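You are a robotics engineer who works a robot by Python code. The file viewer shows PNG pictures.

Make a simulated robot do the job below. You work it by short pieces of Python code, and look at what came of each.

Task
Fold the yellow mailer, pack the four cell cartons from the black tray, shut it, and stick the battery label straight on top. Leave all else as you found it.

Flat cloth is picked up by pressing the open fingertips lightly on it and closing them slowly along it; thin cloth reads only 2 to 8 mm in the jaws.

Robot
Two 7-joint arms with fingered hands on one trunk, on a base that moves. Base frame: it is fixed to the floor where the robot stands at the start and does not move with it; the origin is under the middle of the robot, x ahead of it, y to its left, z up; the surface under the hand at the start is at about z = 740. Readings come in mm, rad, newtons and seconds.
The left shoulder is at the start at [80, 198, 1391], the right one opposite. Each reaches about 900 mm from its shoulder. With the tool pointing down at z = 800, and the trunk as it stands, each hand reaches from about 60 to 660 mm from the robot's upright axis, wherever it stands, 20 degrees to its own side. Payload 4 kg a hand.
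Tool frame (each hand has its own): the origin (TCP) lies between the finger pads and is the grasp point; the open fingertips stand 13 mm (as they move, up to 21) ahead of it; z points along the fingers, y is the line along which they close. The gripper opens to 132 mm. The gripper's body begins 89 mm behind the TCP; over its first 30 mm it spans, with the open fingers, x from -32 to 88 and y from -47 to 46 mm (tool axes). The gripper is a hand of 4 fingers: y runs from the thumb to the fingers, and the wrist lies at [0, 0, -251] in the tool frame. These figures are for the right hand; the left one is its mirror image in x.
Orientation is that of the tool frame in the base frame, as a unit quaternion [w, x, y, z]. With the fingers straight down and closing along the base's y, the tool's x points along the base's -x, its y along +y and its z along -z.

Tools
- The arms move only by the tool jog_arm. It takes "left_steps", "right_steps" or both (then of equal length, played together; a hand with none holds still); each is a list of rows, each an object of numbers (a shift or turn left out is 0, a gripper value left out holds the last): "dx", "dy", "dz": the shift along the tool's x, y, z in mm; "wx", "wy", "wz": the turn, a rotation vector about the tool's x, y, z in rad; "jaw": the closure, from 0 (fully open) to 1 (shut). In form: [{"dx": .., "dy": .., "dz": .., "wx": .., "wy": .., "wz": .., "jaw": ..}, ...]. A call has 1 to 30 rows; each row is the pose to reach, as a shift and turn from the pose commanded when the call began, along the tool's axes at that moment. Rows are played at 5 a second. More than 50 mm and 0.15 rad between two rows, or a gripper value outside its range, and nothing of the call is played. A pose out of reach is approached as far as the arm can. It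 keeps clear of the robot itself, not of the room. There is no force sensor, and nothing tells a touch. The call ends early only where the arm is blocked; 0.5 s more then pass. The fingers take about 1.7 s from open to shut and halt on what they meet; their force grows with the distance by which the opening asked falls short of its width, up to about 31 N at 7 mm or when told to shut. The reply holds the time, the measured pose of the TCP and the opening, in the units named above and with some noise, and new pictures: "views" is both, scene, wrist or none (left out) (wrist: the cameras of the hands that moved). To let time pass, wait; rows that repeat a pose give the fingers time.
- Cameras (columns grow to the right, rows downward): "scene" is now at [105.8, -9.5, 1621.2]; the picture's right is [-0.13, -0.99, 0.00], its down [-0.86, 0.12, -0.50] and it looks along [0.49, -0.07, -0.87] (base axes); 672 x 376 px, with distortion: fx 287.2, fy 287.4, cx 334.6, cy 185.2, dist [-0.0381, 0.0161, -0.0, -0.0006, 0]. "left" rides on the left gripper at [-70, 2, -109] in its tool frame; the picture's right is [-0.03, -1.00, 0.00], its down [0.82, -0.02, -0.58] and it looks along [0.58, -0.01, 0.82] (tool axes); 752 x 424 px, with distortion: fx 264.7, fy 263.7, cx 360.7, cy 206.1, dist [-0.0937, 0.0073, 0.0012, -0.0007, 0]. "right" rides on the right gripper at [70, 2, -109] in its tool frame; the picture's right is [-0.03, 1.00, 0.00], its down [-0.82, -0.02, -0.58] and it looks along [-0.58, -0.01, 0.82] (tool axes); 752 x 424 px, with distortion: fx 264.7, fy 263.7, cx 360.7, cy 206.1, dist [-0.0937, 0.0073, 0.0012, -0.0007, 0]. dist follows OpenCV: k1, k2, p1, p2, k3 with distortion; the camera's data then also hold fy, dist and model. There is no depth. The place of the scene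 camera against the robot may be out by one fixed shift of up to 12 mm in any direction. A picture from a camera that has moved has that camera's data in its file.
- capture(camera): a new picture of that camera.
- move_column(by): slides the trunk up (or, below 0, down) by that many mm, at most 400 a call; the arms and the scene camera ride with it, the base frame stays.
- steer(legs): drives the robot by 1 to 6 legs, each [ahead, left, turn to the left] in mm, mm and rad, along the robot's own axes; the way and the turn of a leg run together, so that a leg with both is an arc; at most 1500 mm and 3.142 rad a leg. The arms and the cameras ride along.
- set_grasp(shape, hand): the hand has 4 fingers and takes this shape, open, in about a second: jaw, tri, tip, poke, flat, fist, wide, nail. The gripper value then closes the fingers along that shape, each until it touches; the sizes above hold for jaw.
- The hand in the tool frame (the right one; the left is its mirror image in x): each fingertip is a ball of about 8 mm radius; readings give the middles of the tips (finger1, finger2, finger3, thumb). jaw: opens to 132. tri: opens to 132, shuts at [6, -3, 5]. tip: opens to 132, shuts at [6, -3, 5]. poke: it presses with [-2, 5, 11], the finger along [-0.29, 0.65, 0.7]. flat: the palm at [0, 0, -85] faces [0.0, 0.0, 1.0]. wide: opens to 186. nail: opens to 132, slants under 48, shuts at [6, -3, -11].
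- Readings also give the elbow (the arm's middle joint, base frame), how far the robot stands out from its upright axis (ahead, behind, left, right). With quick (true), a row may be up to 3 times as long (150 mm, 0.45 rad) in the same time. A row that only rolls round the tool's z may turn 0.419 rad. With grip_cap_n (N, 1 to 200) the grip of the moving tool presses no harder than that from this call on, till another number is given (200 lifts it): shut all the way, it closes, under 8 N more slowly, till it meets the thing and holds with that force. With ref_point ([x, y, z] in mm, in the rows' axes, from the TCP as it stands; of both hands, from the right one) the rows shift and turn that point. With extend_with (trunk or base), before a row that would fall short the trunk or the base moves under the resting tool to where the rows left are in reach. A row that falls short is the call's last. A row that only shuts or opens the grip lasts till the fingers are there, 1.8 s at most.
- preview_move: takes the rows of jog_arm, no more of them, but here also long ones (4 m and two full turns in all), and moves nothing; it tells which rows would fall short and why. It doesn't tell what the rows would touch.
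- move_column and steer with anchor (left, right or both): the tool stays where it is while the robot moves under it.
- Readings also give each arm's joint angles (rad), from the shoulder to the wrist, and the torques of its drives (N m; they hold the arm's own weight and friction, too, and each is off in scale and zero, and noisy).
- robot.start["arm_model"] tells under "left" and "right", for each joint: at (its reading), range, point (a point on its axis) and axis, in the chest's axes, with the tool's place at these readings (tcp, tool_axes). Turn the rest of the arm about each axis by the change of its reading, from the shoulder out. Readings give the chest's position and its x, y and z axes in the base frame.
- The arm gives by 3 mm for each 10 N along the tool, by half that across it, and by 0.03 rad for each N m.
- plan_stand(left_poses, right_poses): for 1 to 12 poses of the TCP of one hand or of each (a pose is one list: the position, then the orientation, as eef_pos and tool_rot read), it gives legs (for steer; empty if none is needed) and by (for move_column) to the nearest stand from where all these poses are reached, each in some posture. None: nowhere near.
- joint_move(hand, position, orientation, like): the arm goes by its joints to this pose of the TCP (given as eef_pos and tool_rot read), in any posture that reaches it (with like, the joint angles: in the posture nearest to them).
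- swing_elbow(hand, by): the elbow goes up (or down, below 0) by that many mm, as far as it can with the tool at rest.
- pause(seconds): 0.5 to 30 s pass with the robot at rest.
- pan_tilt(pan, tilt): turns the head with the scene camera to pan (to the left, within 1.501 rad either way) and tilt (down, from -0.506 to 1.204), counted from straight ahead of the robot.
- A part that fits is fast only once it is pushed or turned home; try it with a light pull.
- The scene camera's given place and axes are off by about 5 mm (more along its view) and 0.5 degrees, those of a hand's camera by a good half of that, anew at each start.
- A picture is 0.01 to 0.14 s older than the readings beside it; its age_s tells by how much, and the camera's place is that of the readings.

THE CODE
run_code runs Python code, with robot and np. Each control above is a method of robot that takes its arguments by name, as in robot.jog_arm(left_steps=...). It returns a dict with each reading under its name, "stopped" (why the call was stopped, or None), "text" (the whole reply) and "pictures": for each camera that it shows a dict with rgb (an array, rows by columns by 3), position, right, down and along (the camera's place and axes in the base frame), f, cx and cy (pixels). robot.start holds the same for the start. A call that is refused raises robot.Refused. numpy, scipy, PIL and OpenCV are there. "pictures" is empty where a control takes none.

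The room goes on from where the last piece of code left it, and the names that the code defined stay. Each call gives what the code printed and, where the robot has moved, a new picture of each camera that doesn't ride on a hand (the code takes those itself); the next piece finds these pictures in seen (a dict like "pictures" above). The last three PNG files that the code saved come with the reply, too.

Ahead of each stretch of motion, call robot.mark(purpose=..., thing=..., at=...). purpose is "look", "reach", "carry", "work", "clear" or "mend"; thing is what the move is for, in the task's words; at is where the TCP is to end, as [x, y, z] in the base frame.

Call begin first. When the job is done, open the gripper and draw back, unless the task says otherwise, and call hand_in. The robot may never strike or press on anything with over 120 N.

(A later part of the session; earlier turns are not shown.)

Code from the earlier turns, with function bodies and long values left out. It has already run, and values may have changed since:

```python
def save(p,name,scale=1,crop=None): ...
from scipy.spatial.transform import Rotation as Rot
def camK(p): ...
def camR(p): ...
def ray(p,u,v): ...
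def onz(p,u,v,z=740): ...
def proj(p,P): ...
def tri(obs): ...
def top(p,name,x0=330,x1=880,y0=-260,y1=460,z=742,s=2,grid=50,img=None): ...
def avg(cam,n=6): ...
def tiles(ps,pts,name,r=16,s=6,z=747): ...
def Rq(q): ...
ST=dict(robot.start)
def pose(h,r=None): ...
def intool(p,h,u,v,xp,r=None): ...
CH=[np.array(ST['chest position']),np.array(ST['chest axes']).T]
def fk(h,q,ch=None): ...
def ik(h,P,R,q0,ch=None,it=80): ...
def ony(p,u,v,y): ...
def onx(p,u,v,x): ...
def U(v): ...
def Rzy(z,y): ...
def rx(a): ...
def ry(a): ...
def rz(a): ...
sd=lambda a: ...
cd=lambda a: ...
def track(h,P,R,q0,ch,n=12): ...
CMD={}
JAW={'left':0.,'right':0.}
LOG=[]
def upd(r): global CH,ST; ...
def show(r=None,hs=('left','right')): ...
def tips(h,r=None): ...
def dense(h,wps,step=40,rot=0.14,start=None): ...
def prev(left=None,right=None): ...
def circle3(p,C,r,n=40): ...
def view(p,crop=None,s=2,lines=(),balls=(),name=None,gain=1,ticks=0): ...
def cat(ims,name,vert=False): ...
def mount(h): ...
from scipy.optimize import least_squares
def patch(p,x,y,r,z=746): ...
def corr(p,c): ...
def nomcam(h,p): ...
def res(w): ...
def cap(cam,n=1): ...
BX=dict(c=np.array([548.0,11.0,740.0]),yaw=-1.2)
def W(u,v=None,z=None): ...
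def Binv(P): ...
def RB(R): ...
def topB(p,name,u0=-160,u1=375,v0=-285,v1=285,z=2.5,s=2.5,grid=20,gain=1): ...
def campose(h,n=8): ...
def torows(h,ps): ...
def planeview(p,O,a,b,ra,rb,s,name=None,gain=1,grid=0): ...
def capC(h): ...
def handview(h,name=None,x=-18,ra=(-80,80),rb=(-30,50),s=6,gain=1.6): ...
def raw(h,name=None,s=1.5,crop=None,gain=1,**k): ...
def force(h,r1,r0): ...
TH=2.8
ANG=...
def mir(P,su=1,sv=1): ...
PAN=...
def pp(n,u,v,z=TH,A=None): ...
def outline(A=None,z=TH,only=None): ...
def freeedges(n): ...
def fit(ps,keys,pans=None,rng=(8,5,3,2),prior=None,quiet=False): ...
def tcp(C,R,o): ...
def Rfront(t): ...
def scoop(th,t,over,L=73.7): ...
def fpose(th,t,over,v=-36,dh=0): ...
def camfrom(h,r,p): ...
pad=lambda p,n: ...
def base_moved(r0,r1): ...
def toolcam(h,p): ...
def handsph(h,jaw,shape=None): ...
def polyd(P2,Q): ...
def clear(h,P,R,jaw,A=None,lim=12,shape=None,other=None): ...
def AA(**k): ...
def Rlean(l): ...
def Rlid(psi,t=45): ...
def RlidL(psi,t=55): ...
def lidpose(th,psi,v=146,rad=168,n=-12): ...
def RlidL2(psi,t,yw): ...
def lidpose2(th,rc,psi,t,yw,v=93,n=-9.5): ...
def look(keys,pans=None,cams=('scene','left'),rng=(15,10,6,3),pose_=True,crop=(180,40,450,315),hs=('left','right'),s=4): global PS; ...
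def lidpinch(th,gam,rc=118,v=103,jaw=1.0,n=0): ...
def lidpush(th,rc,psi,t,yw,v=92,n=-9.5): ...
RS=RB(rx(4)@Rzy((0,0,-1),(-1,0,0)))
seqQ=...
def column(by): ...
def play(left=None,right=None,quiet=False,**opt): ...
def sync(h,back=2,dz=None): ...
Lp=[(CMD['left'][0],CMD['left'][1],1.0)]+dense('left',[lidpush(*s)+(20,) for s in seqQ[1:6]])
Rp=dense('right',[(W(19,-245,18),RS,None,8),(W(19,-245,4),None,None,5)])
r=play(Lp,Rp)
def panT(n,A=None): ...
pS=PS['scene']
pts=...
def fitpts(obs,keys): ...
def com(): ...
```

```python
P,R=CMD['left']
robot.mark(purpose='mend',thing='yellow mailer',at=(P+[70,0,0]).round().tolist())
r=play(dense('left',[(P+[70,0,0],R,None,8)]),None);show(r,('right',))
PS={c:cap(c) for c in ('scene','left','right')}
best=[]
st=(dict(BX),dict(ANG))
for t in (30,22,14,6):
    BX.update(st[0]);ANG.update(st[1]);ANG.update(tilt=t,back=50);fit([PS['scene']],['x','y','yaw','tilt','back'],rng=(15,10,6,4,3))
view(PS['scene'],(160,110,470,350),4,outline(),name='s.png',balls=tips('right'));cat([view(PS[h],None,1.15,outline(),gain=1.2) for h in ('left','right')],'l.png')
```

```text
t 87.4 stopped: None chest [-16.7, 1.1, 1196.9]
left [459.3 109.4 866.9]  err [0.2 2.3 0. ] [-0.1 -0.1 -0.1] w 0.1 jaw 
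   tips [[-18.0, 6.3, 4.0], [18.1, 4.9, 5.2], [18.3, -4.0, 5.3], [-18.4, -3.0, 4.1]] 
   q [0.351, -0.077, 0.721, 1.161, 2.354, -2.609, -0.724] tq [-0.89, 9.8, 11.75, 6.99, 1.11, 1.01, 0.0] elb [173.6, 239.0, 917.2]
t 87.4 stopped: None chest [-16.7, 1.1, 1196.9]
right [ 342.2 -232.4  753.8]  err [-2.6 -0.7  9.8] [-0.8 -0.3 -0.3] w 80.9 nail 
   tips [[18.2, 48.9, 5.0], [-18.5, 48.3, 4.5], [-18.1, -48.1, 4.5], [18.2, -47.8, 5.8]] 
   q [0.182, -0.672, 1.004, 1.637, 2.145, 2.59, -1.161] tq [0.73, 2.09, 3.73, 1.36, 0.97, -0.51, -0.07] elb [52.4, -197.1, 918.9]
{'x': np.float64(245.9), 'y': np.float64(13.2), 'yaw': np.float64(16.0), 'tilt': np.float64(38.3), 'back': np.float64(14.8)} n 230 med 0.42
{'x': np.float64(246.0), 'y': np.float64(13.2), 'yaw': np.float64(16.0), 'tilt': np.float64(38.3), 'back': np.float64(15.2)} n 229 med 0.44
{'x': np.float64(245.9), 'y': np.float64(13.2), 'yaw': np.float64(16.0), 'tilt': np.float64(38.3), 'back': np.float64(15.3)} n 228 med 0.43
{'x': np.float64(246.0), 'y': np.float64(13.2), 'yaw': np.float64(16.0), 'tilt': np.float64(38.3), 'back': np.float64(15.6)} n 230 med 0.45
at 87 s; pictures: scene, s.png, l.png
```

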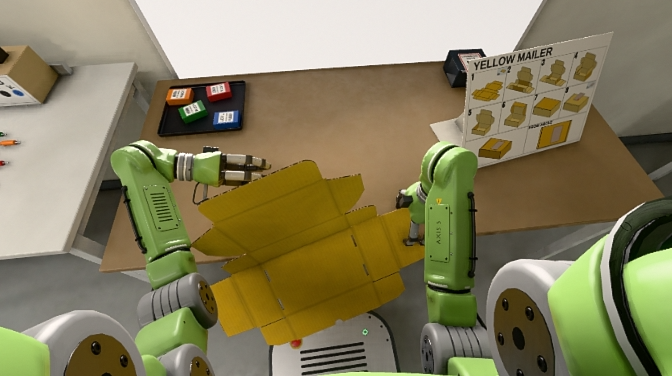

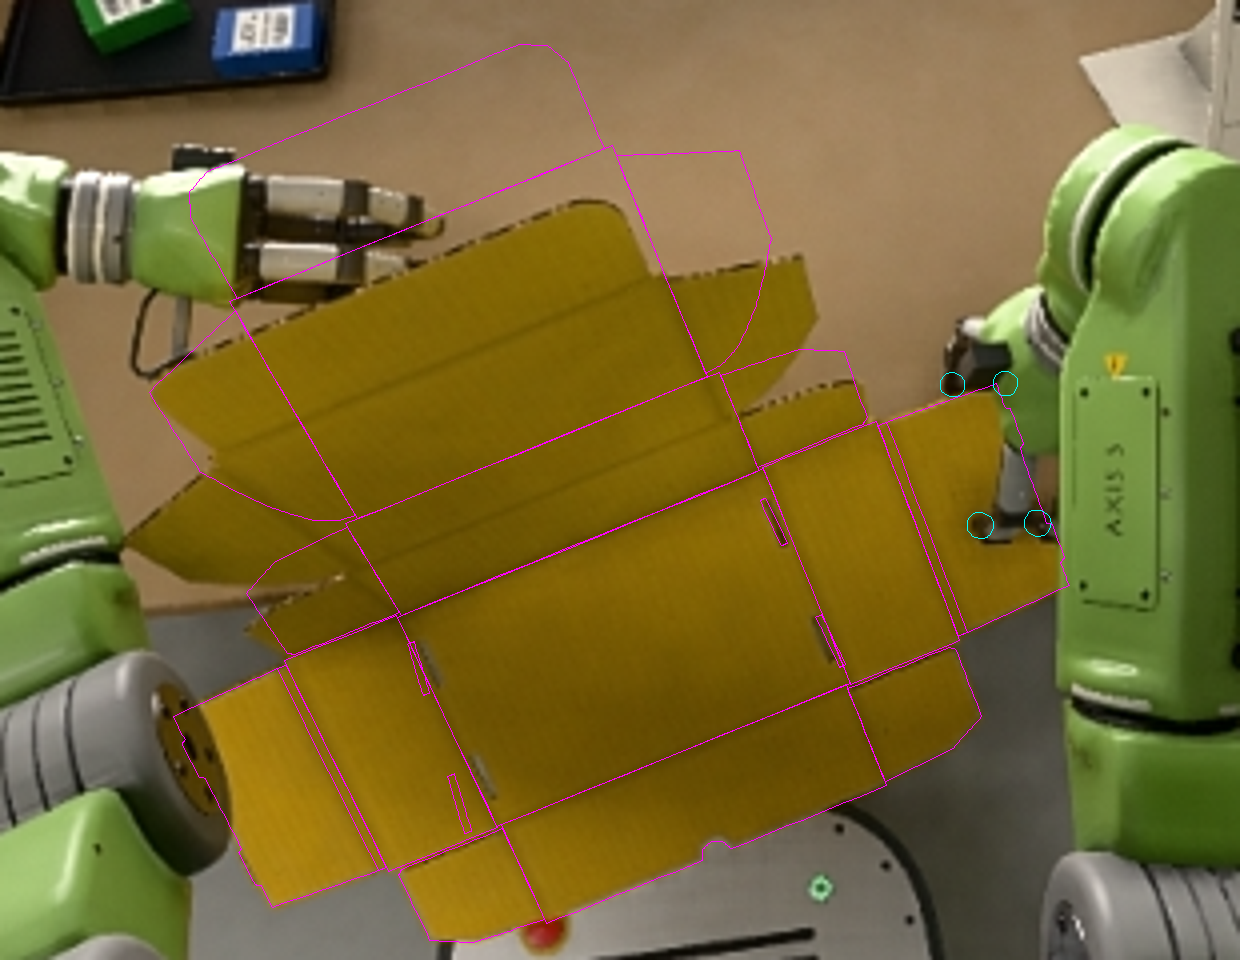

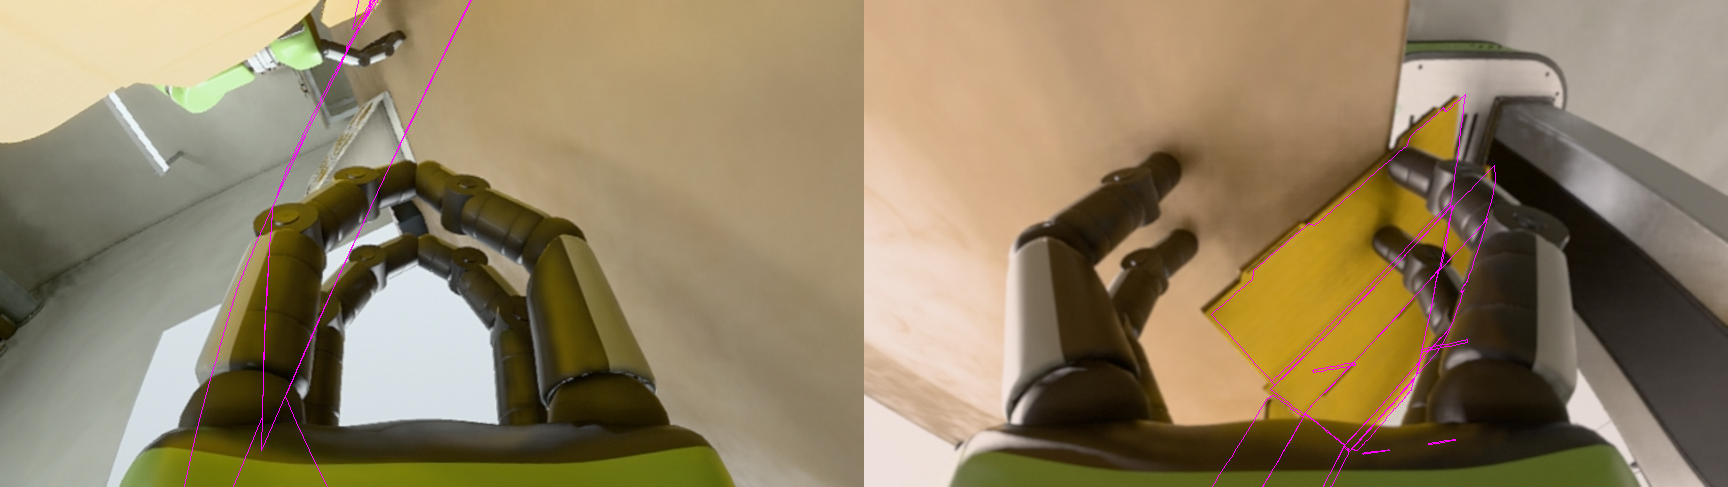

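```python
P,R=CMD['right'];P2,R2_=CMD['left']
robot.mark(purpose='mend',thing='yellow mailer',at=(P+[32,4,-1]).round().tolist())
r=play(dense('left',[(P2+[35,75,0],R2_,None,21)]),dense('right',[(P+[32,4,-1],R,None,7)]))
PS={c:cap(c) for c in ('scene','left','right')}
st=(dict(BX),dict(ANG))
ANG.update(tilt=2,back=43,lid=2)
fit([PS['scene']],['x','y','yaw','tilt','back'],rng=(15,10,6,4,3))
view(PS['scene'],(160,90,470,350),4,outline(),name='s.png',balls=tips('right'));cat([view(PS[h],None,1.15,outline(),gain=1.2) for h in ('left','right')],'l.png')
```

```text
t 88.9 stopped: None chest [-16.1, 0.5, 1201.1]
left [493.9 184.  866. ]  err [-0.2  1.9 -0.9] [-0.1 -0.1 -0.1] w 0.1 jaw 
   tips [[-18.0, 6.3, 4.0], [18.1, 4.9, 5.2], [18.3, -4.0, 5.3], [-18.4, -3.0, 4.1]] 
   q [0.473, 0.148, 0.724, 0.81, 2.501, -2.834, -0.693] tq [-0.66, 12.65, 12.67, 6.81, 1.05, 1.04, 0.02] elb [222.3, 278.6, 953.0]
right [ 376.2 -226.6  755.9]  err [-0.6  1.1 12.9] [-1.1  1.3 -0.4] w 79.8 nail 
   tips [[17.6, 54.1, 4.2], [-17.9, 35.7, 3.5], [-18.1, -48.1, 4.5], [18.3, -50.0, 5.0]] 
   q [0.145, -0.529, 0.993, 1.497, 2.094, 2.642, -1.164] tq [0.76, 0.88, 1.16, -0.05, 1.07, -0.75, -0.34] elb [91.6, -202.3, 921.8]
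{'x': np.float64(247.7), 'y': np.float64(13.5), 'yaw': np.float64(15.6), 'tilt': np.float64(1.0), 'back': np.float64(39.3)} n 431 med 0.4
at 89 s; pictures: scene, s.png, l.png
```

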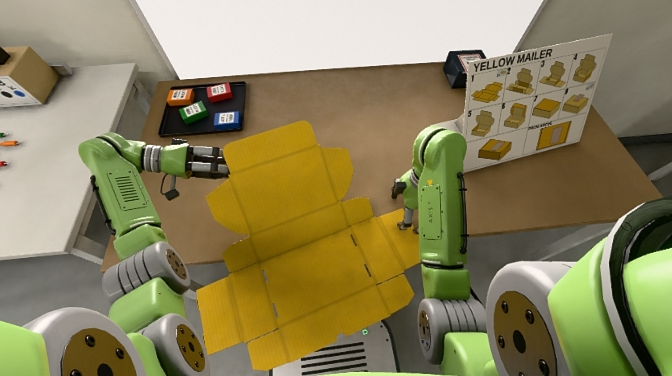

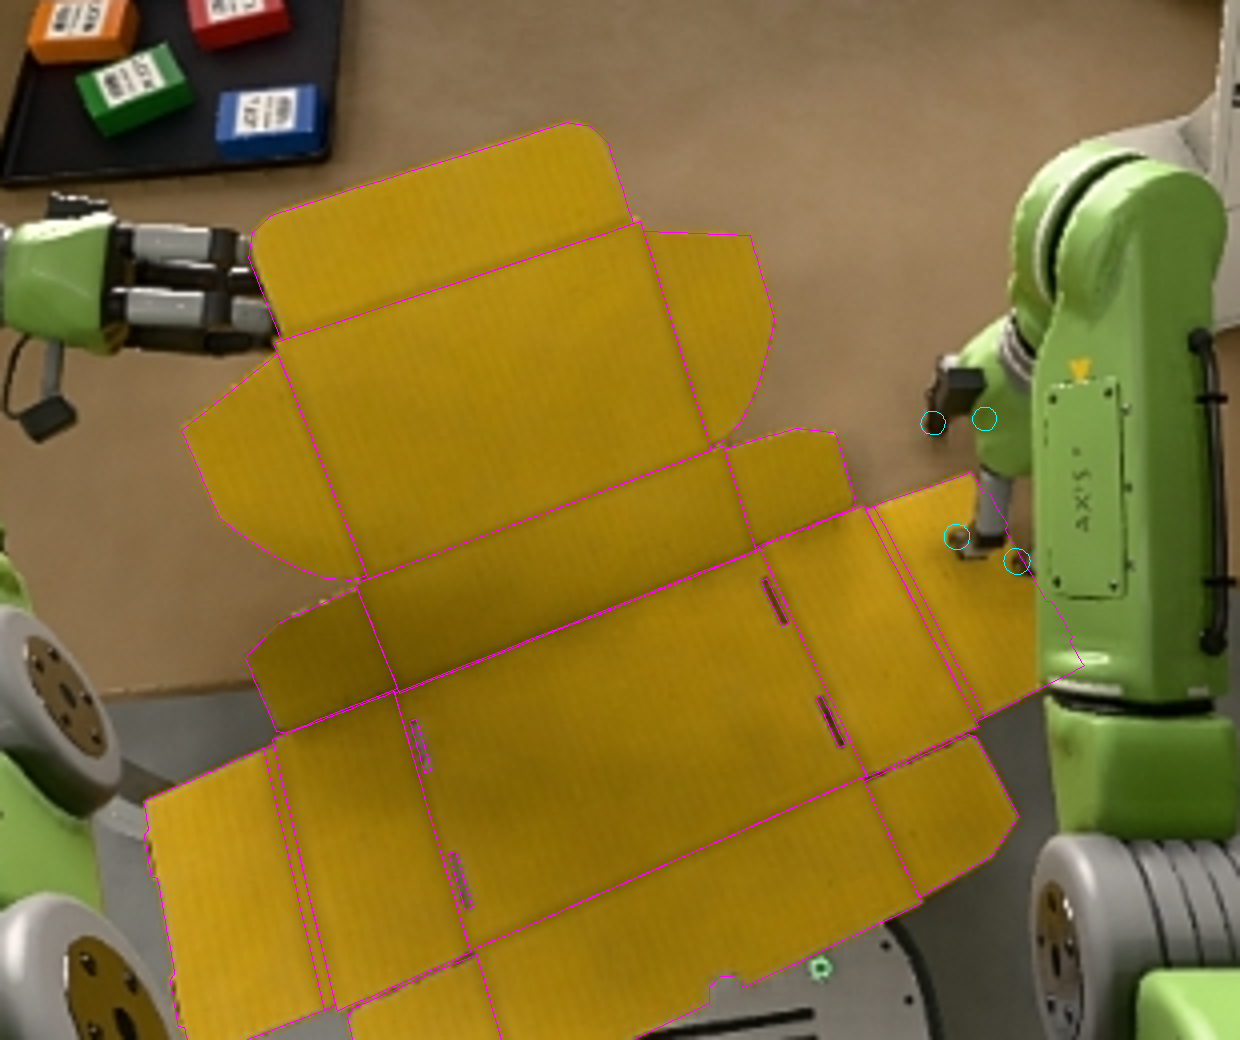

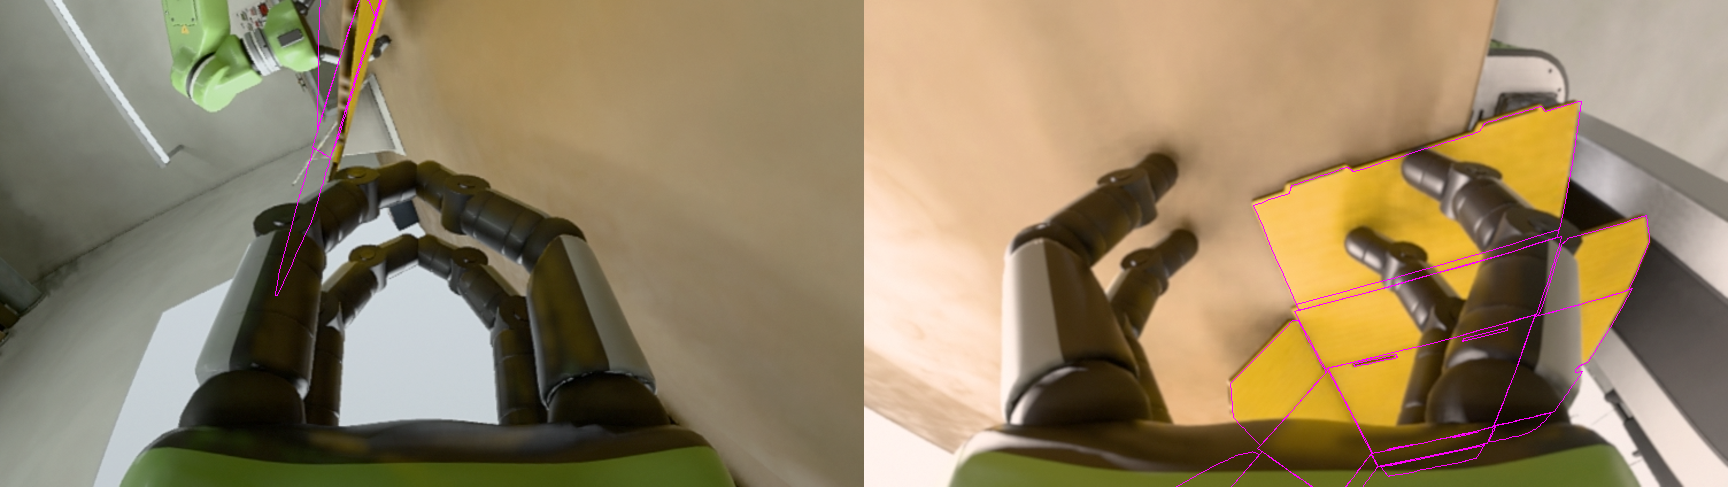

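```python
ANG.update(tilt=0,back=40,lid=1.5,sideR=0)
fit([PS['scene']],['x','y','yaw','back','lid'],rng=(5,3,2));print(com())
def lidpinch(th,gam,rc=118,v=103,jaw=1.0,n=0,lag=0):
    er=np.array([cd(th),0,sd(th)]);en=np.array([-sd(th),0,cd(th)])
    z=np.array([0,-cd(gam),0])-er*sd(gam)
    return W(np.array([76,v,1.4])+rc*er+n*en),RB(ry(lag)@Rzy(z,-en)),jaw
Bnow=dict(BX);Btar=dict(c=np.array([352.,14,740]),yaw=-1.4)
thn=ANG['back']+ANG['lid']*.4
pre=lidpinch(thn,6,v=205,jaw=0.6)
mid=(W(235,240,110),RB(ry(35)@Rzy((0,-1,-.15),(0,0,1))),0.8)
Lp=dense('left',[mid,pre,lidpinch(thn,6,jaw=0.6)+(22,)])
q=np.array(ST['left_joint angles'])
for p in Lp:
    q,e,ea=ik('left',p[0],p[1],q);print(q.round(2),round(e,1),clear('left',*p))
BX.update(Btar)
for th in (45,55,70,90,110,130,145,156):
    P,R,j=lidpinch(th,6);q,e,ea=track('left',P,R,q,CH);print(th,q.round(2),round(e,1),round(ea,2),Binv(fk('left',q)[2][5]).round(),[c for c in clear('left',P,R,j,AA(back=th,lid=0)) if 'd(' not in c])
BX.update(Bnow);prev(Lp)
```

```text
{'x': np.float64(247.8), 'y': np.float64(13.2), 'yaw': np.float64(15.7), 'back': np.float64(41.1), 'lid': np.float64(0.6)} n 431 med 0.4
[307.131  29.846 781.236]
[ 0.51  0.09  0.93  0.56  2.48 -2.83 -0.68] 0.1 ['lid:F-d(out) 11']
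[ 0.56  0.07  1.08  0.32  2.46 -2.83 -0.67] 0.1 ['dustL:F-d(out) 11']
[ 0.61  0.08  1.18  0.1   2.44 -2.83 -0.65] 0.0 ['dustL:F-d(out) 10']
[ 0.65  0.07  1.2   0.06  2.44 -2.83 -0.56] 4.8 ['dustL:F-d(out) 10']
[ 0.7   0.04  1.21  0.06  2.46 -2.83 -0.46] 10.3 []
[ 0.74  0.02  1.21  0.06  2.46 -2.83 -0.35] 15.4 []
[ 0.79  0.    1.22  0.06  2.47 -2.83 -0.25] 20.1 []
[ 0.84 -0.01  1.22  0.06  2.48 -2.83 -0.14] 24.2 []
[ 0.84 -0.04  1.24  0.06  2.47 -2.83 -0.  ] 24.8 []
[ 0.84 -0.07  1.26  0.06  2.47 -2.83  0.13] 25.3 []
[ 0.84 -0.1   1.28  0.06  2.47 -2.83  0.26] 25.8 []
[ 0.84 -0.12  1.3   0.06  2.47 -2.83  0.39] 26.2 []
[ 0.84 -0.15  1.31  0.06  2.47 -2.83  0.52] 26.5 []
[ 0.84 -0.18  1.33  0.06  2.47 -2.83  0.65] 26.7 []
[ 0.84 -0.21  1.35  0.06  2.46 -2.83  0.78] 26.8 []
[ 0.84 -0.23  1.37  0.06  2.46 -2.83  0.92] 26.8 []
[ 0.85 -0.26  1.38  0.06  2.46 -2.83  1.05] 26.7 []
[ 0.85 -0.29  1.4   0.06  2.46 -2.83  1.17] 26.6 []
[ 0.85 -0.31  1.42  0.06  2.46 -2.83  1.3 ] 26.3 []
[ 0.86 -0.34  1.43  0.06  2.45 -2.83  1.43] 25.9 []
[ 0.86 -0.37  1.45  0.06  2.45 -2.83  1.56] 25.4 []
[ 0.83 -0.39  1.47  0.06  2.47 -2.83  1.57] 16.5 []
[ 0.79 -0.41  1.48  0.06  2.48 -2.83  1.57] 7.2 []
[ 0.76 -0.44  1.49  0.09  2.48 -2.8   1.56] 0.0 []
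[ 0.7  -0.5   1.47  0.2   2.42 -2.69  1.51] 0.0 []
[ 0.65 -0.55  1.46  0.27  2.36 -2.58  1.45] 0.0 []
45 [ 0.33  0.47  0.58  0.09  2.29 -2.5   1.29] 0.0 0.0 [178. 353. 103.] []
55 [ 0.34  0.27  0.82  0.15  2.34 -2.53  1.23] 0.0 0.0 [159. 353. 120.] []
70 [ 0.37  0.02  1.03  0.29  2.41 -2.58  1.1 ] 0.0 0.0 [125. 353. 137.] []
90 [ 0.42 -0.25  1.19  0.48  2.48 -2.64  0.88] 0.0 0.0 [ 76. 353. 146.] []
110 [ 0.47 -0.45  1.22  0.66  2.54 -2.71  0.6 ] 0.0 0.0 [ 27. 353. 137.] []
130 [ 0.54 -0.57  1.17  0.78  2.61 -2.79  0.29] 0.0 0.0 [-17. 353. 112.] []
145 [ 0.58 -0.62  1.19  0.72  2.61 -2.83 -0.04] 0.0 0.0 [-42. 353.  84.] []
156 [ 0.61 -0.62  1.2   0.61  2.58 -2.83 -0.33] 0.1 0.0 [-56. 353.  60.] ['base:T+m(in) 9', 'sideL:T+p(in) -1', 'sideL:body(in) 4', 'spL:T+p(in) 6', 'spL:body(in) 0', 'inL:T+p(in) 8', 'inL:body(in) -1', 'table:wristhousing -2']
left hand would fall short: row 4, 5, 6, 7, 8, 9, 10, 11, 12, 13, 14, 15, 16, 17, 18, 19, 20, 21, 22, 23 (row 4: joint 4, 6 at its end (1 is at the shoulder); short by 8.0 mm and 0.052 rad; another posture of the arm reaches the last pose; with extend_with the robot looks for a place from which the rows are in reach)
left fingertips at the last pose, as now bent (base frame): [[397.0, 157.0, 826.0], [370.0, 152.0, 803.0], [364.0, 151.0, 810.0], [392.0, 156.0, 833.0]]
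at 89 s; pictures: scene
```

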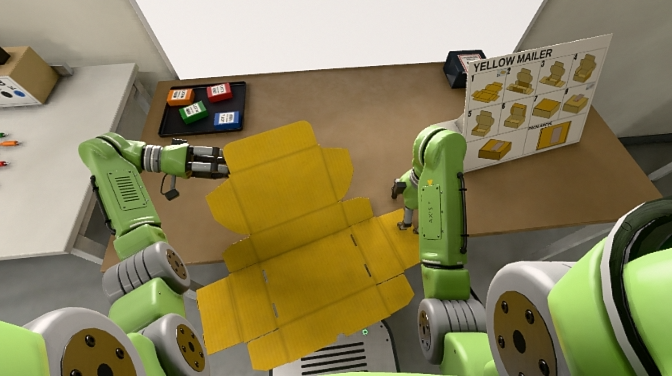

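```python
GAM=10
w1=(lidpinch(thn,0,rc=262,v=128,n=-22)[0],CMD['left'][1],1.0,14)
Pm=lidpinch(thn,0,rc=266,v=130,n=0)[0]
Ra_=RB(ry(60)@Rzy((0,-1,-.1),(0,0,1)))
Lp=dense('left',[w1,(Pm,Ra_,1.0),lidpinch(thn,4,rc=262,v=128,jaw=0.62),lidpinch(thn,8,rc=200,v=112,jaw=0.62)+(22,),lidpinch(thn,GAM,jaw=0.62)+(22,)])
for i,p in enumerate(Lp): print(i,clear('left',*p))
prev(Lp)
```

```text
0 ['tuck:F-m(out) 6']
1 ['tuck:F-d(out) 9']
2 ['tuck:F-d(out) 12']
3 []
4 []
5 []
6 []
7 []
8 []
9 []
10 []
11 []
12 []
13 []
14 []
15 []
16 []
17 []
18 []
19 []
20 []
21 []
22 []
23 []
24 []
25 []
26 []
27 []
28 []
29 []
30 []
31 []
every row is in reach
left fingertips at the last pose, as now bent (base frame): [[397.0, 156.0, 826.0], [369.0, 154.0, 803.0], [364.0, 152.0, 810.0], [392.0, 154.0, 833.0]]
at 89 s; pictures: scene
```

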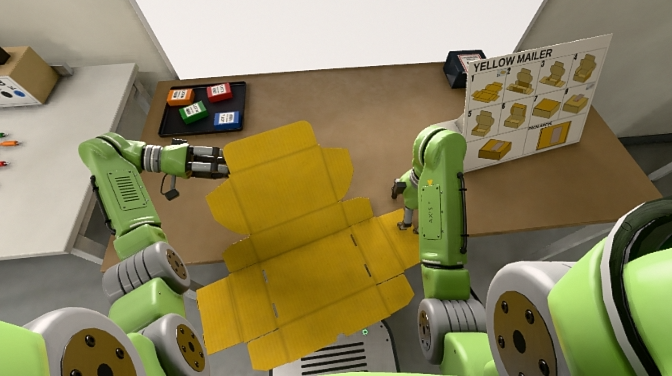

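```python
robot.mark(purpose='mend',thing='yellow mailer',at=Lp[-1][0].round().tolist())
r=play(Lp,None)
look(['back','lid'],['tuck','dustL','dustR','earBL','earBR'],('scene','left'),rng=(6,4,3),crop=(160,90,470,370),s=3,hs=('left',))
print(clear('left',*pose('left'),JAW['left'],lim=30))
```

```text
t 96.3 stopped: None chest [-16.8, 1.4, 1189.9]
left [378.7 159.4 820. ]  err [0.3 2.5 0.7] [ 0.1 -0.1  0.3] w 49.0 jaw 
   tips [[-18.5, 33.0, 4.7], [17.7, 32.8, 4.3], [17.4, -33.0, 5.0], [-19.8, -32.8, 6.1]] 
   q [0.635, -0.541, 1.604, 0.12, 2.314, -2.597, 1.436] tq [-0.25, 6.75, 11.45, 5.51, 1.15, 0.54, -0.04] elb [129.3, 245.8, 997.7]
{'x': np.float64(247.9), 'y': np.float64(12.9), 'yaw': np.float64(15.6)} n 216 med 0.39
{'back': np.float64(39.8), 'lid': np.float64(1.8)} n 254 med 0.7
['lid:F+d(out) 22', 'lid:T-d(in) 25', 'dustL:F+d(out) 22', 'dustL:T-p(in) 23', 'dustL:cam(out) 17', 'table:F+p 26']
at 96 s; pictures: scene, l.png, s.png
```

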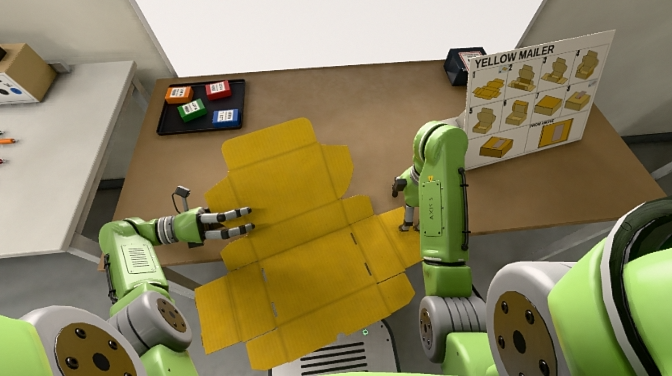

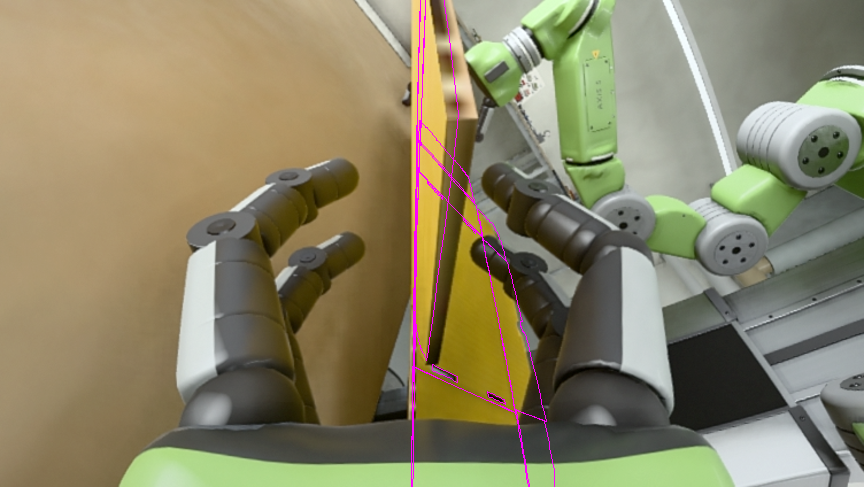

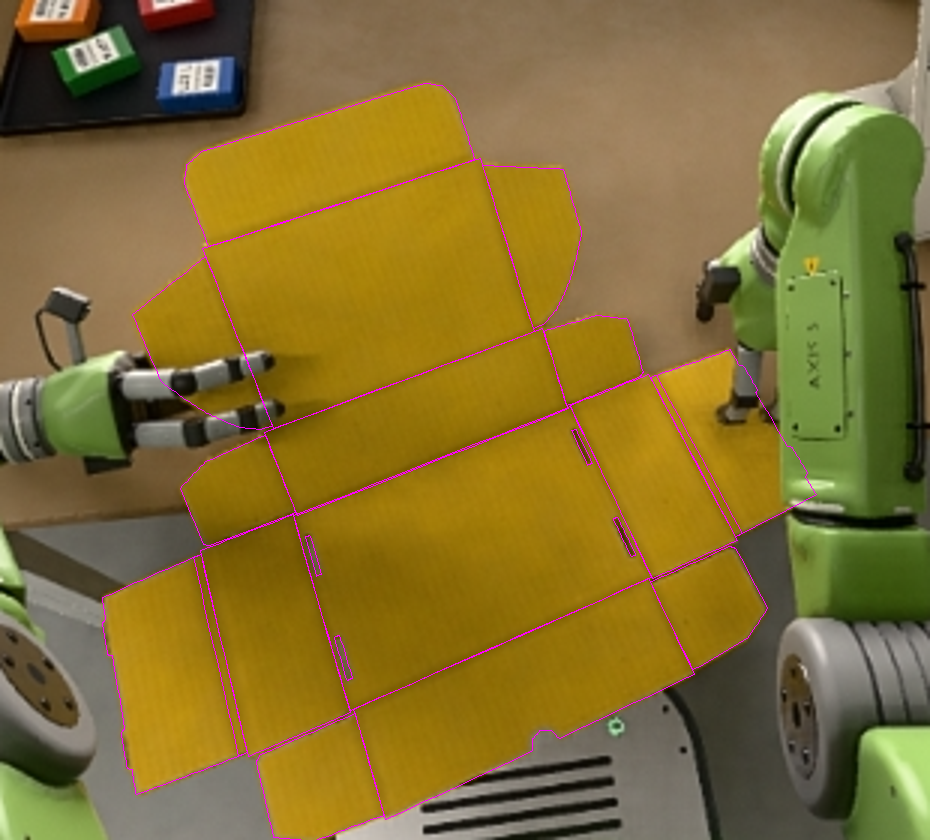

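```python
P,R=CMD['left']
r=play([(P,R,1.0)],None)
raw('left','l.png',1.2)
```

```text
t 98.4 stopped: None chest [-16.9, 1.5, 1189.9]
left [378.5 159.6 819.8]  err [0.1 2.7 0.5] [ 0.  -0.   0.1] w 0.3 jaw 
   tips [[-17.8, 9.8, 6.7], [17.7, 9.4, 4.6], [17.8, -6.0, 5.3], [-18.5, -3.8, 5.8]] 
   q [0.635, -0.539, 1.602, 0.117, 2.316, -2.599, 1.438] tq [-0.72, 6.6, 12.19, 6.19, 1.06, 0.64, -0.11] elb [129.3, 245.8, 997.7]
at 98 s; pictures: scene, l.png
```

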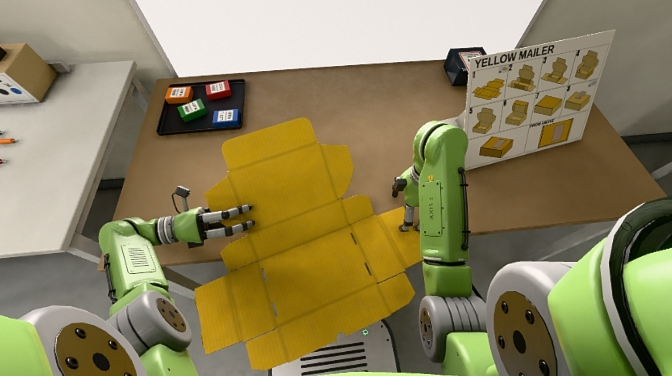

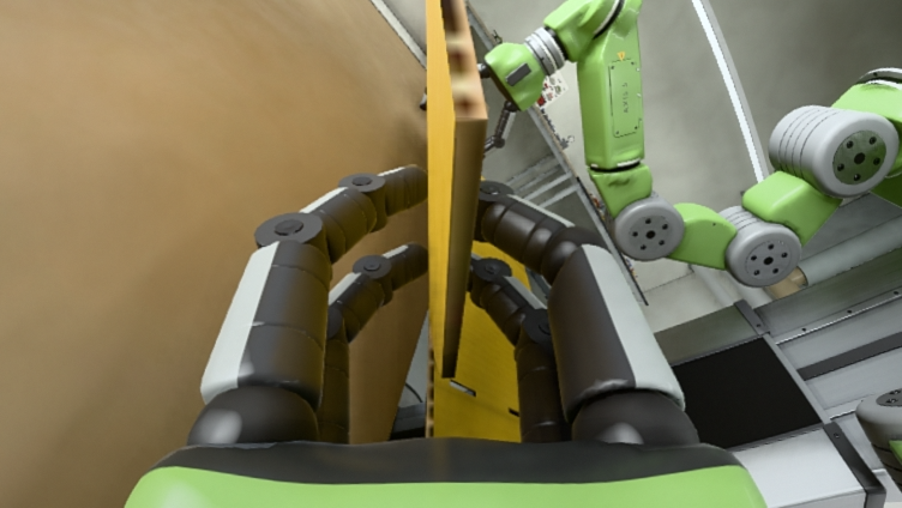

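```python
Bnow=dict(BX);wp=[]
for t in np.linspace(0,1,13)[1:]:
    s=t*t*(3-2*t)*.5+t*.5
    BX.update(c=Bnow['c']+(Btar['c']-Bnow['c'])*s,yaw=Bnow['yaw']+(Btar['yaw']-Bnow['yaw'])*s)
    P,R,j=lidpinch(thn+max(0,t-.55)/.45*(60-thn),GAM);wp.append((P+[0,0,2.5*np.sin(np.pi*t)],R,1.0,30))
Lp=[(CMD['left'][0],CMD['left'][1],1.0)]*2+dense('left',wp)
Rp=dense('right',[(CMD['right'][0]+[0,0,17],None,None,9)])
robot.mark(purpose='mend',thing='yellow mailer',at=Lp[-1][0].round().tolist())
pv=prev(Lp,Rp)
if 'every row' in pv['text']:
    r=play(Lp,Rp);ANG.update(back=60,lid=1)
    look(['back','lid'],['tuck','dustL','dustR','earBL','earBR'],('scene',),rng=(10,6,4,3),crop=(160,90,470,350),s=3,hs=('left',))
```

```text
every row is in reach
left fingertips at the last pose, as now bent (base frame): [[507.0, 106.0, 853.0], [489.0, 113.0, 822.0], [476.0, 114.0, 829.0], [495.0, 106.0, 860.0]]
right fingertips at the last pose, as now bent (base frame): [[327.0, -244.0, 754.0], [330.0, -208.0, 756.0], [426.0, -213.0, 756.0], [424.0, -249.0, 754.0]]
t 101.8 stopped: None chest [-10.7, 0.2, 1187.0]
left [493.6 114.  841. ]  err [ 4.1  0.3 -2.6] [ 0.   0.1 -0. ] w 0.3 jaw 
   tips [[-18.1, 9.1, 5.6], [17.5, 8.2, 3.3], [18.1, -3.8, 4.1], [-19.2, -2.6, 5.4]] 
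   q [0.34, 0.168, 1.031, 0.105, 2.33, -2.576, 1.216] tq [-0.72, 12.9, 13.11, 6.28, 1.21, 0.84, -0.1] elb [249.5, 265.1, 997.1]
right [ 376.8 -229.2  760.5]  err [-0.  -1.5  0.5] [-0.1  0.2  0.2] w 78.5 nail 
   tips [[17.9, 47.4, 6.3], [-18.4, 48.4, 5.0], [-18.1, -48.1, 4.5], [17.8, -47.5, 5.5]] 
   q [0.162, -0.599, 1.105, 1.487, 2.098, 2.665, -1.201] tq [1.09, 3.23, 7.5, 8.07, 0.2, 0.06, 0.01] elb [83.9, -199.5, 922.7]
{'x': np.float64(348.3), 'y': np.float64(16.1), 'yaw': np.float64(-2.7)} n 222 med 0.4
{'back': np.float64(52.4), 'lid': np.float64(-0.7)} n 215 med 0.7
at 102 s; pictures: scene, l.png, s.png
```

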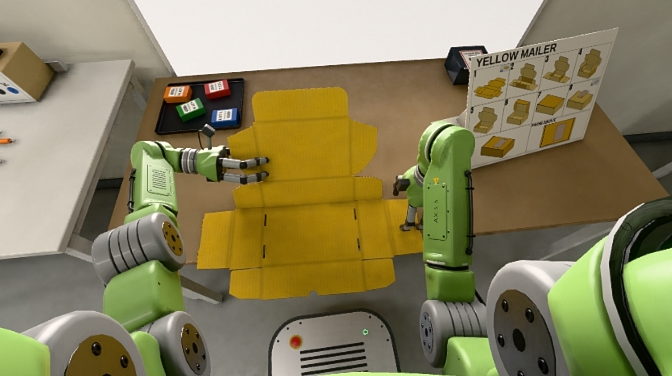

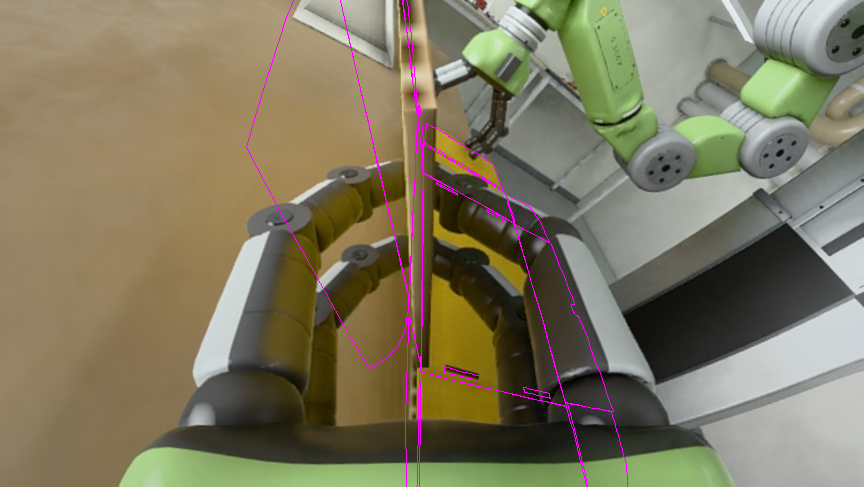

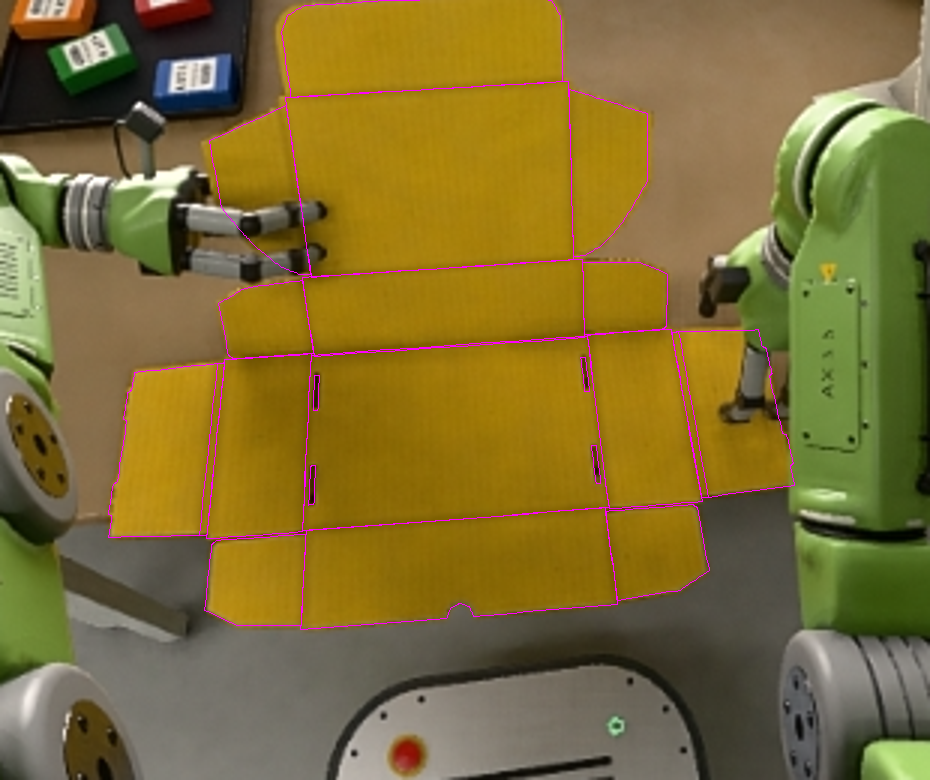

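```python
for b0,t0 in ((60,0),(55,4)):
    ANG.update(back=b0,lid=2,tilt=t0);fit([PS['scene'],PS['right']],['x','y','yaw','tilt','back','lid'],rng=(6,4,3,2))
print(Binv(tips('left')),Binv(tips('right')),ST['chest axes'],ST['robot x, y, heading'])
view(PS['scene'],(160,70,470,330),3,outline(),name='s.png');view(PS['right'],None,1.6,outline(),name='r.png')
```

```text
{'x': np.float64(348.8), 'y': np.float64(16.5), 'yaw': np.float64(-2.7), 'tilt': np.float64(1.6), 'back': np.float64(53.5), 'lid': np.float64(1.4)} n 505 med 0.41
{'x': np.float64(348.8), 'y': np.float64(16.5), 'yaw': np.float64(-2.7), 'tilt': np.float64(1.6), 'back': np.float64(53.5), 'lid': np.float64(1.4)} n 505 med 0.4
[[156.645  95.763 111.016]
 [138.309 103.824  81.481]
 [127.578 102.906  86.866]
 [147.085  95.56  117.849]] [[  -7.942 -261.876   13.201]
 [  -9.126 -225.754   16.963]
 [  87.376 -225.554   17.034]
 [  86.959 -261.306   13.606]] [[1.0, 0.0042, -0.002], [-0.0042, 1.0, -0.0003], [0.002, 0.0003, 1.0]] [-16.6, 1.6, 0.002]
at 102 s; pictures: s.png, r.png
```

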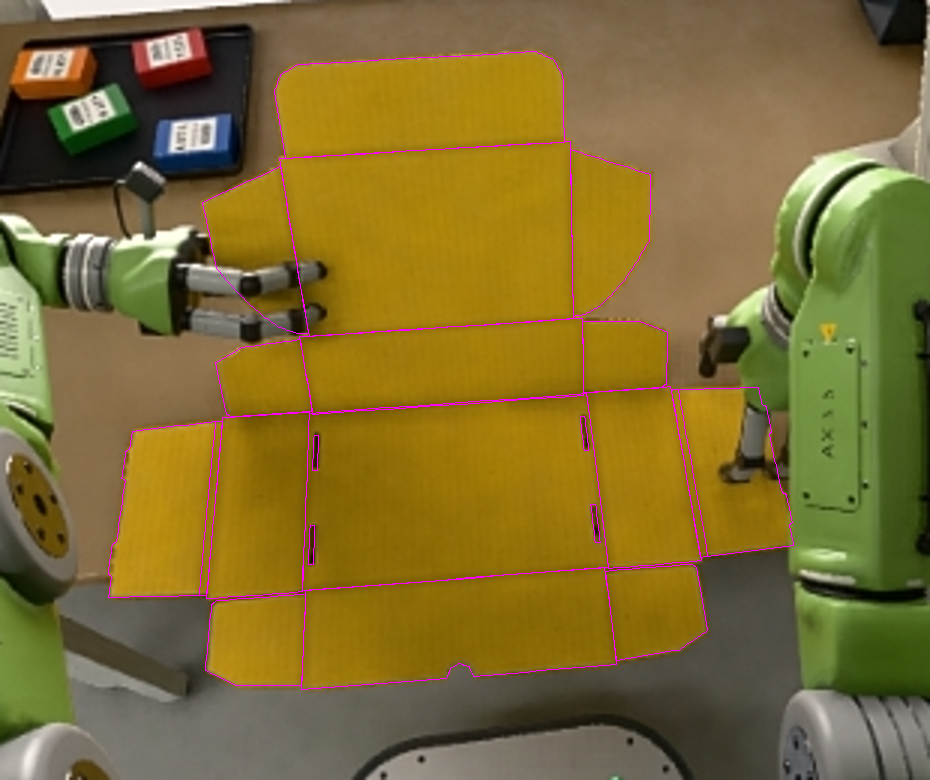

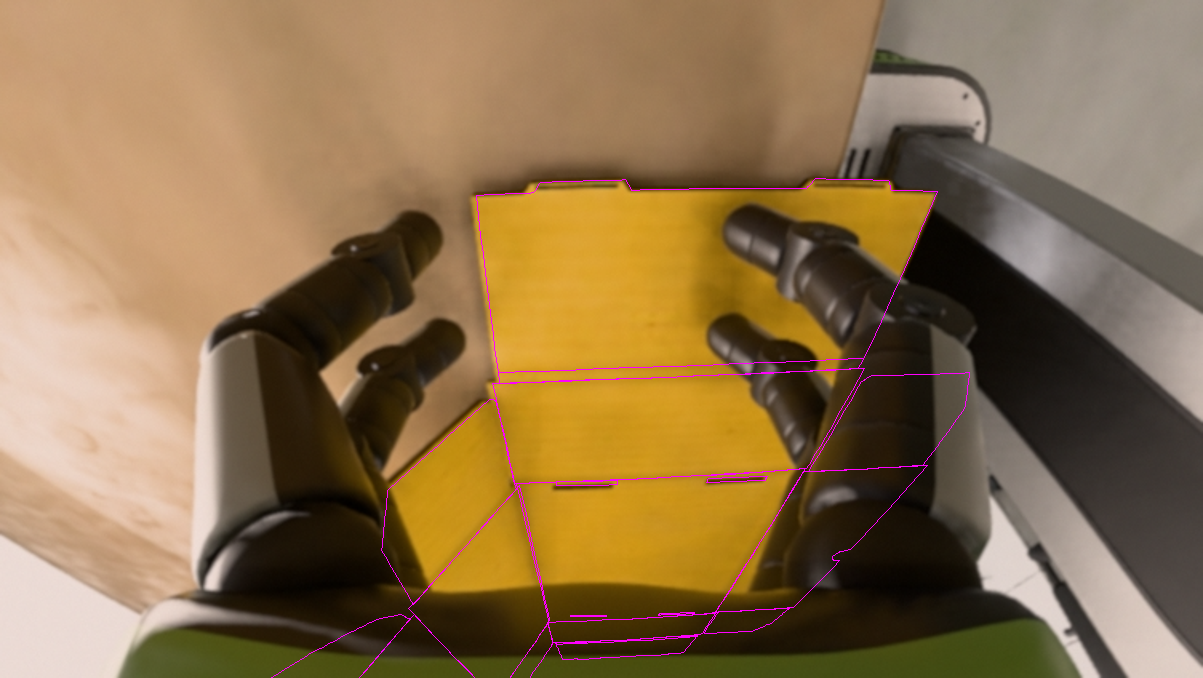

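```python
ANG.update(tilt=0)
RS=RB(rx(3)@Rzy((0,0,-1),(-1,0,0)))
Rp=dense('right',[(W(20,-243,21),RS,0.59,10),(W(20,-243,6),None,None,5)])
d0=CMD['left'][0]-pose('left')[0];print(d0)
def lp(th,rc=113.5,lag=-4,pitch=0):
    P,R,j=lidpinch(th,GAM,rc=rc,v=104.5,lag=lag);er=rz(BX['yaw'])@np.array([cd(th),0,sd(th)])
    return P+[-2,0,1],Rot.from_rotvec(er*np.radians(pitch)).as_matrix()@R,1.0,16
seqP=[lp(60,115),lp(75),lp(90),lp(105),lp(120),lp(135),lp(147,pitch=-4),lp(157,pitch=-9)]
for th,w in zip((135,147,157),seqP[-3:]): print(w[1][:,2],[c for c in clear('left',*w[:3],AA(back=th-2,lid=6)) if 'd(' not in c])
Lp=[(CMD['left'][0],CMD['left'][1],1.0)]*3+dense('left',seqP);print(len(Rp),len(Lp));prev(Lp,Rp)
```

```text
[-4.124 -0.329  2.591]
[ 0.085 -0.99  -0.114] []
[ 0.069 -0.988 -0.142] []
[ 0.059 -0.978 -0.198] ['sideL:T+p(in) 4', 'table:T+p 7']
5 18
every row is in reach
left fingertips at the last pose, as now bent (base frame): [[310.0, 115.0, 799.0], [344.0, 121.0, 788.0], [340.0, 123.0, 776.0], [305.0, 117.0, 788.0]]
right fingertips at the last pose, as now bent (base frame): [[310.0, -244.0, 739.0], [311.0, -208.0, 742.0], [407.0, -212.0, 742.0], [405.0, -248.0, 740.0]]
at 102 s; pictures: scene
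```

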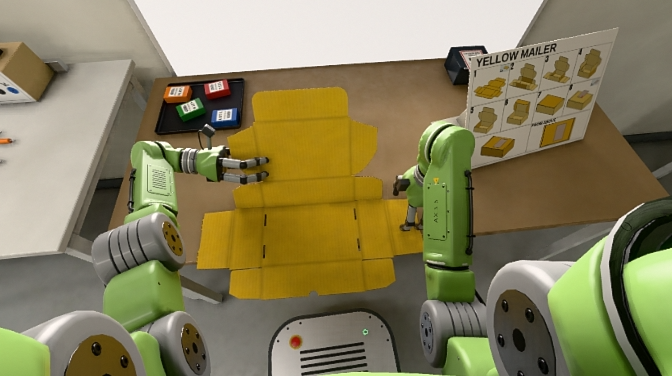

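```python
import inspect,time
look([],pose_=False)
show()
for P,R,j in Lp: print(Binv(P).round(0),j)
for P,R,j in Rp: print(Binv(P).round(0),j)
view(PS['scene'],None,2,name='a.png')
```

```text
t 101.8 stopped: None chest [-10.7, 0.2, 1187.0]
left [493.6 114.  841. ]  err [ 4.1  0.3 -2.6] [ 0.   0.1 -0. ] w 0.3 jaw 
   tips [[-18.1, 9.1, 5.6], [17.5, 8.2, 3.3], [18.1, -3.8, 4.1], [-19.2, -2.6, 5.4]] 
   q [0.34, 0.168, 1.031, 0.105, 2.33, -2.576, 1.216] tq [-0.72, 12.9, 13.11, 6.28, 1.21, 0.84, -0.1] elb [249.5, 265.1, 997.1]
right [ 376.8 -229.2  760.5]  err [-0.  -1.5  0.5] [-0.1  0.2  0.2] w 78.5 nail 
   tips [[17.9, 47.4, 6.3], [-18.4, 48.4, 5.0], [-18.1, -48.1, 4.5], [17.8, -47.5, 5.5]] 
   q [0.162, -0.599, 1.105, 1.487, 2.098, 2.665, -1.201] tq [1.09, 3.23, 7.5, 8.07, 0.2, 0.06, 0.01] elb [83.9, -199.5, 922.7]
[136. 104. 104.] 1.0
[136. 104. 104.] 1.0
[136. 104. 104.] 1.0
[132. 104. 102.] 1.0
[117. 104. 107.] 1.0
[103. 104. 112.] 1.0
[ 89. 104. 114.] 1.0
[ 74. 104. 116.] 1.0
[ 59. 104. 114.] 1.0
[ 45. 104. 112.] 1.0
[ 31. 104. 106.] 1.0
[ 17. 104. 101.] 1.0
[  5. 104.  92.] 1.0
[ -6. 104.  83.] 1.0
[-14. 104.  73.] 1.0
[-21. 104.  64.] 1.0
[-26. 104.  55.] 1.0
[-30. 104.  47.] 1.0
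[  30. -243.   20.] 0.495
[  20. -243.   21.] 0.59
[  20. -243.   16.] 0.59
[  20. -243.   11.] 0.59
[  20. -243.    6.] 0.59
at 102 s; pictures: l.png, s.png, a.png
```

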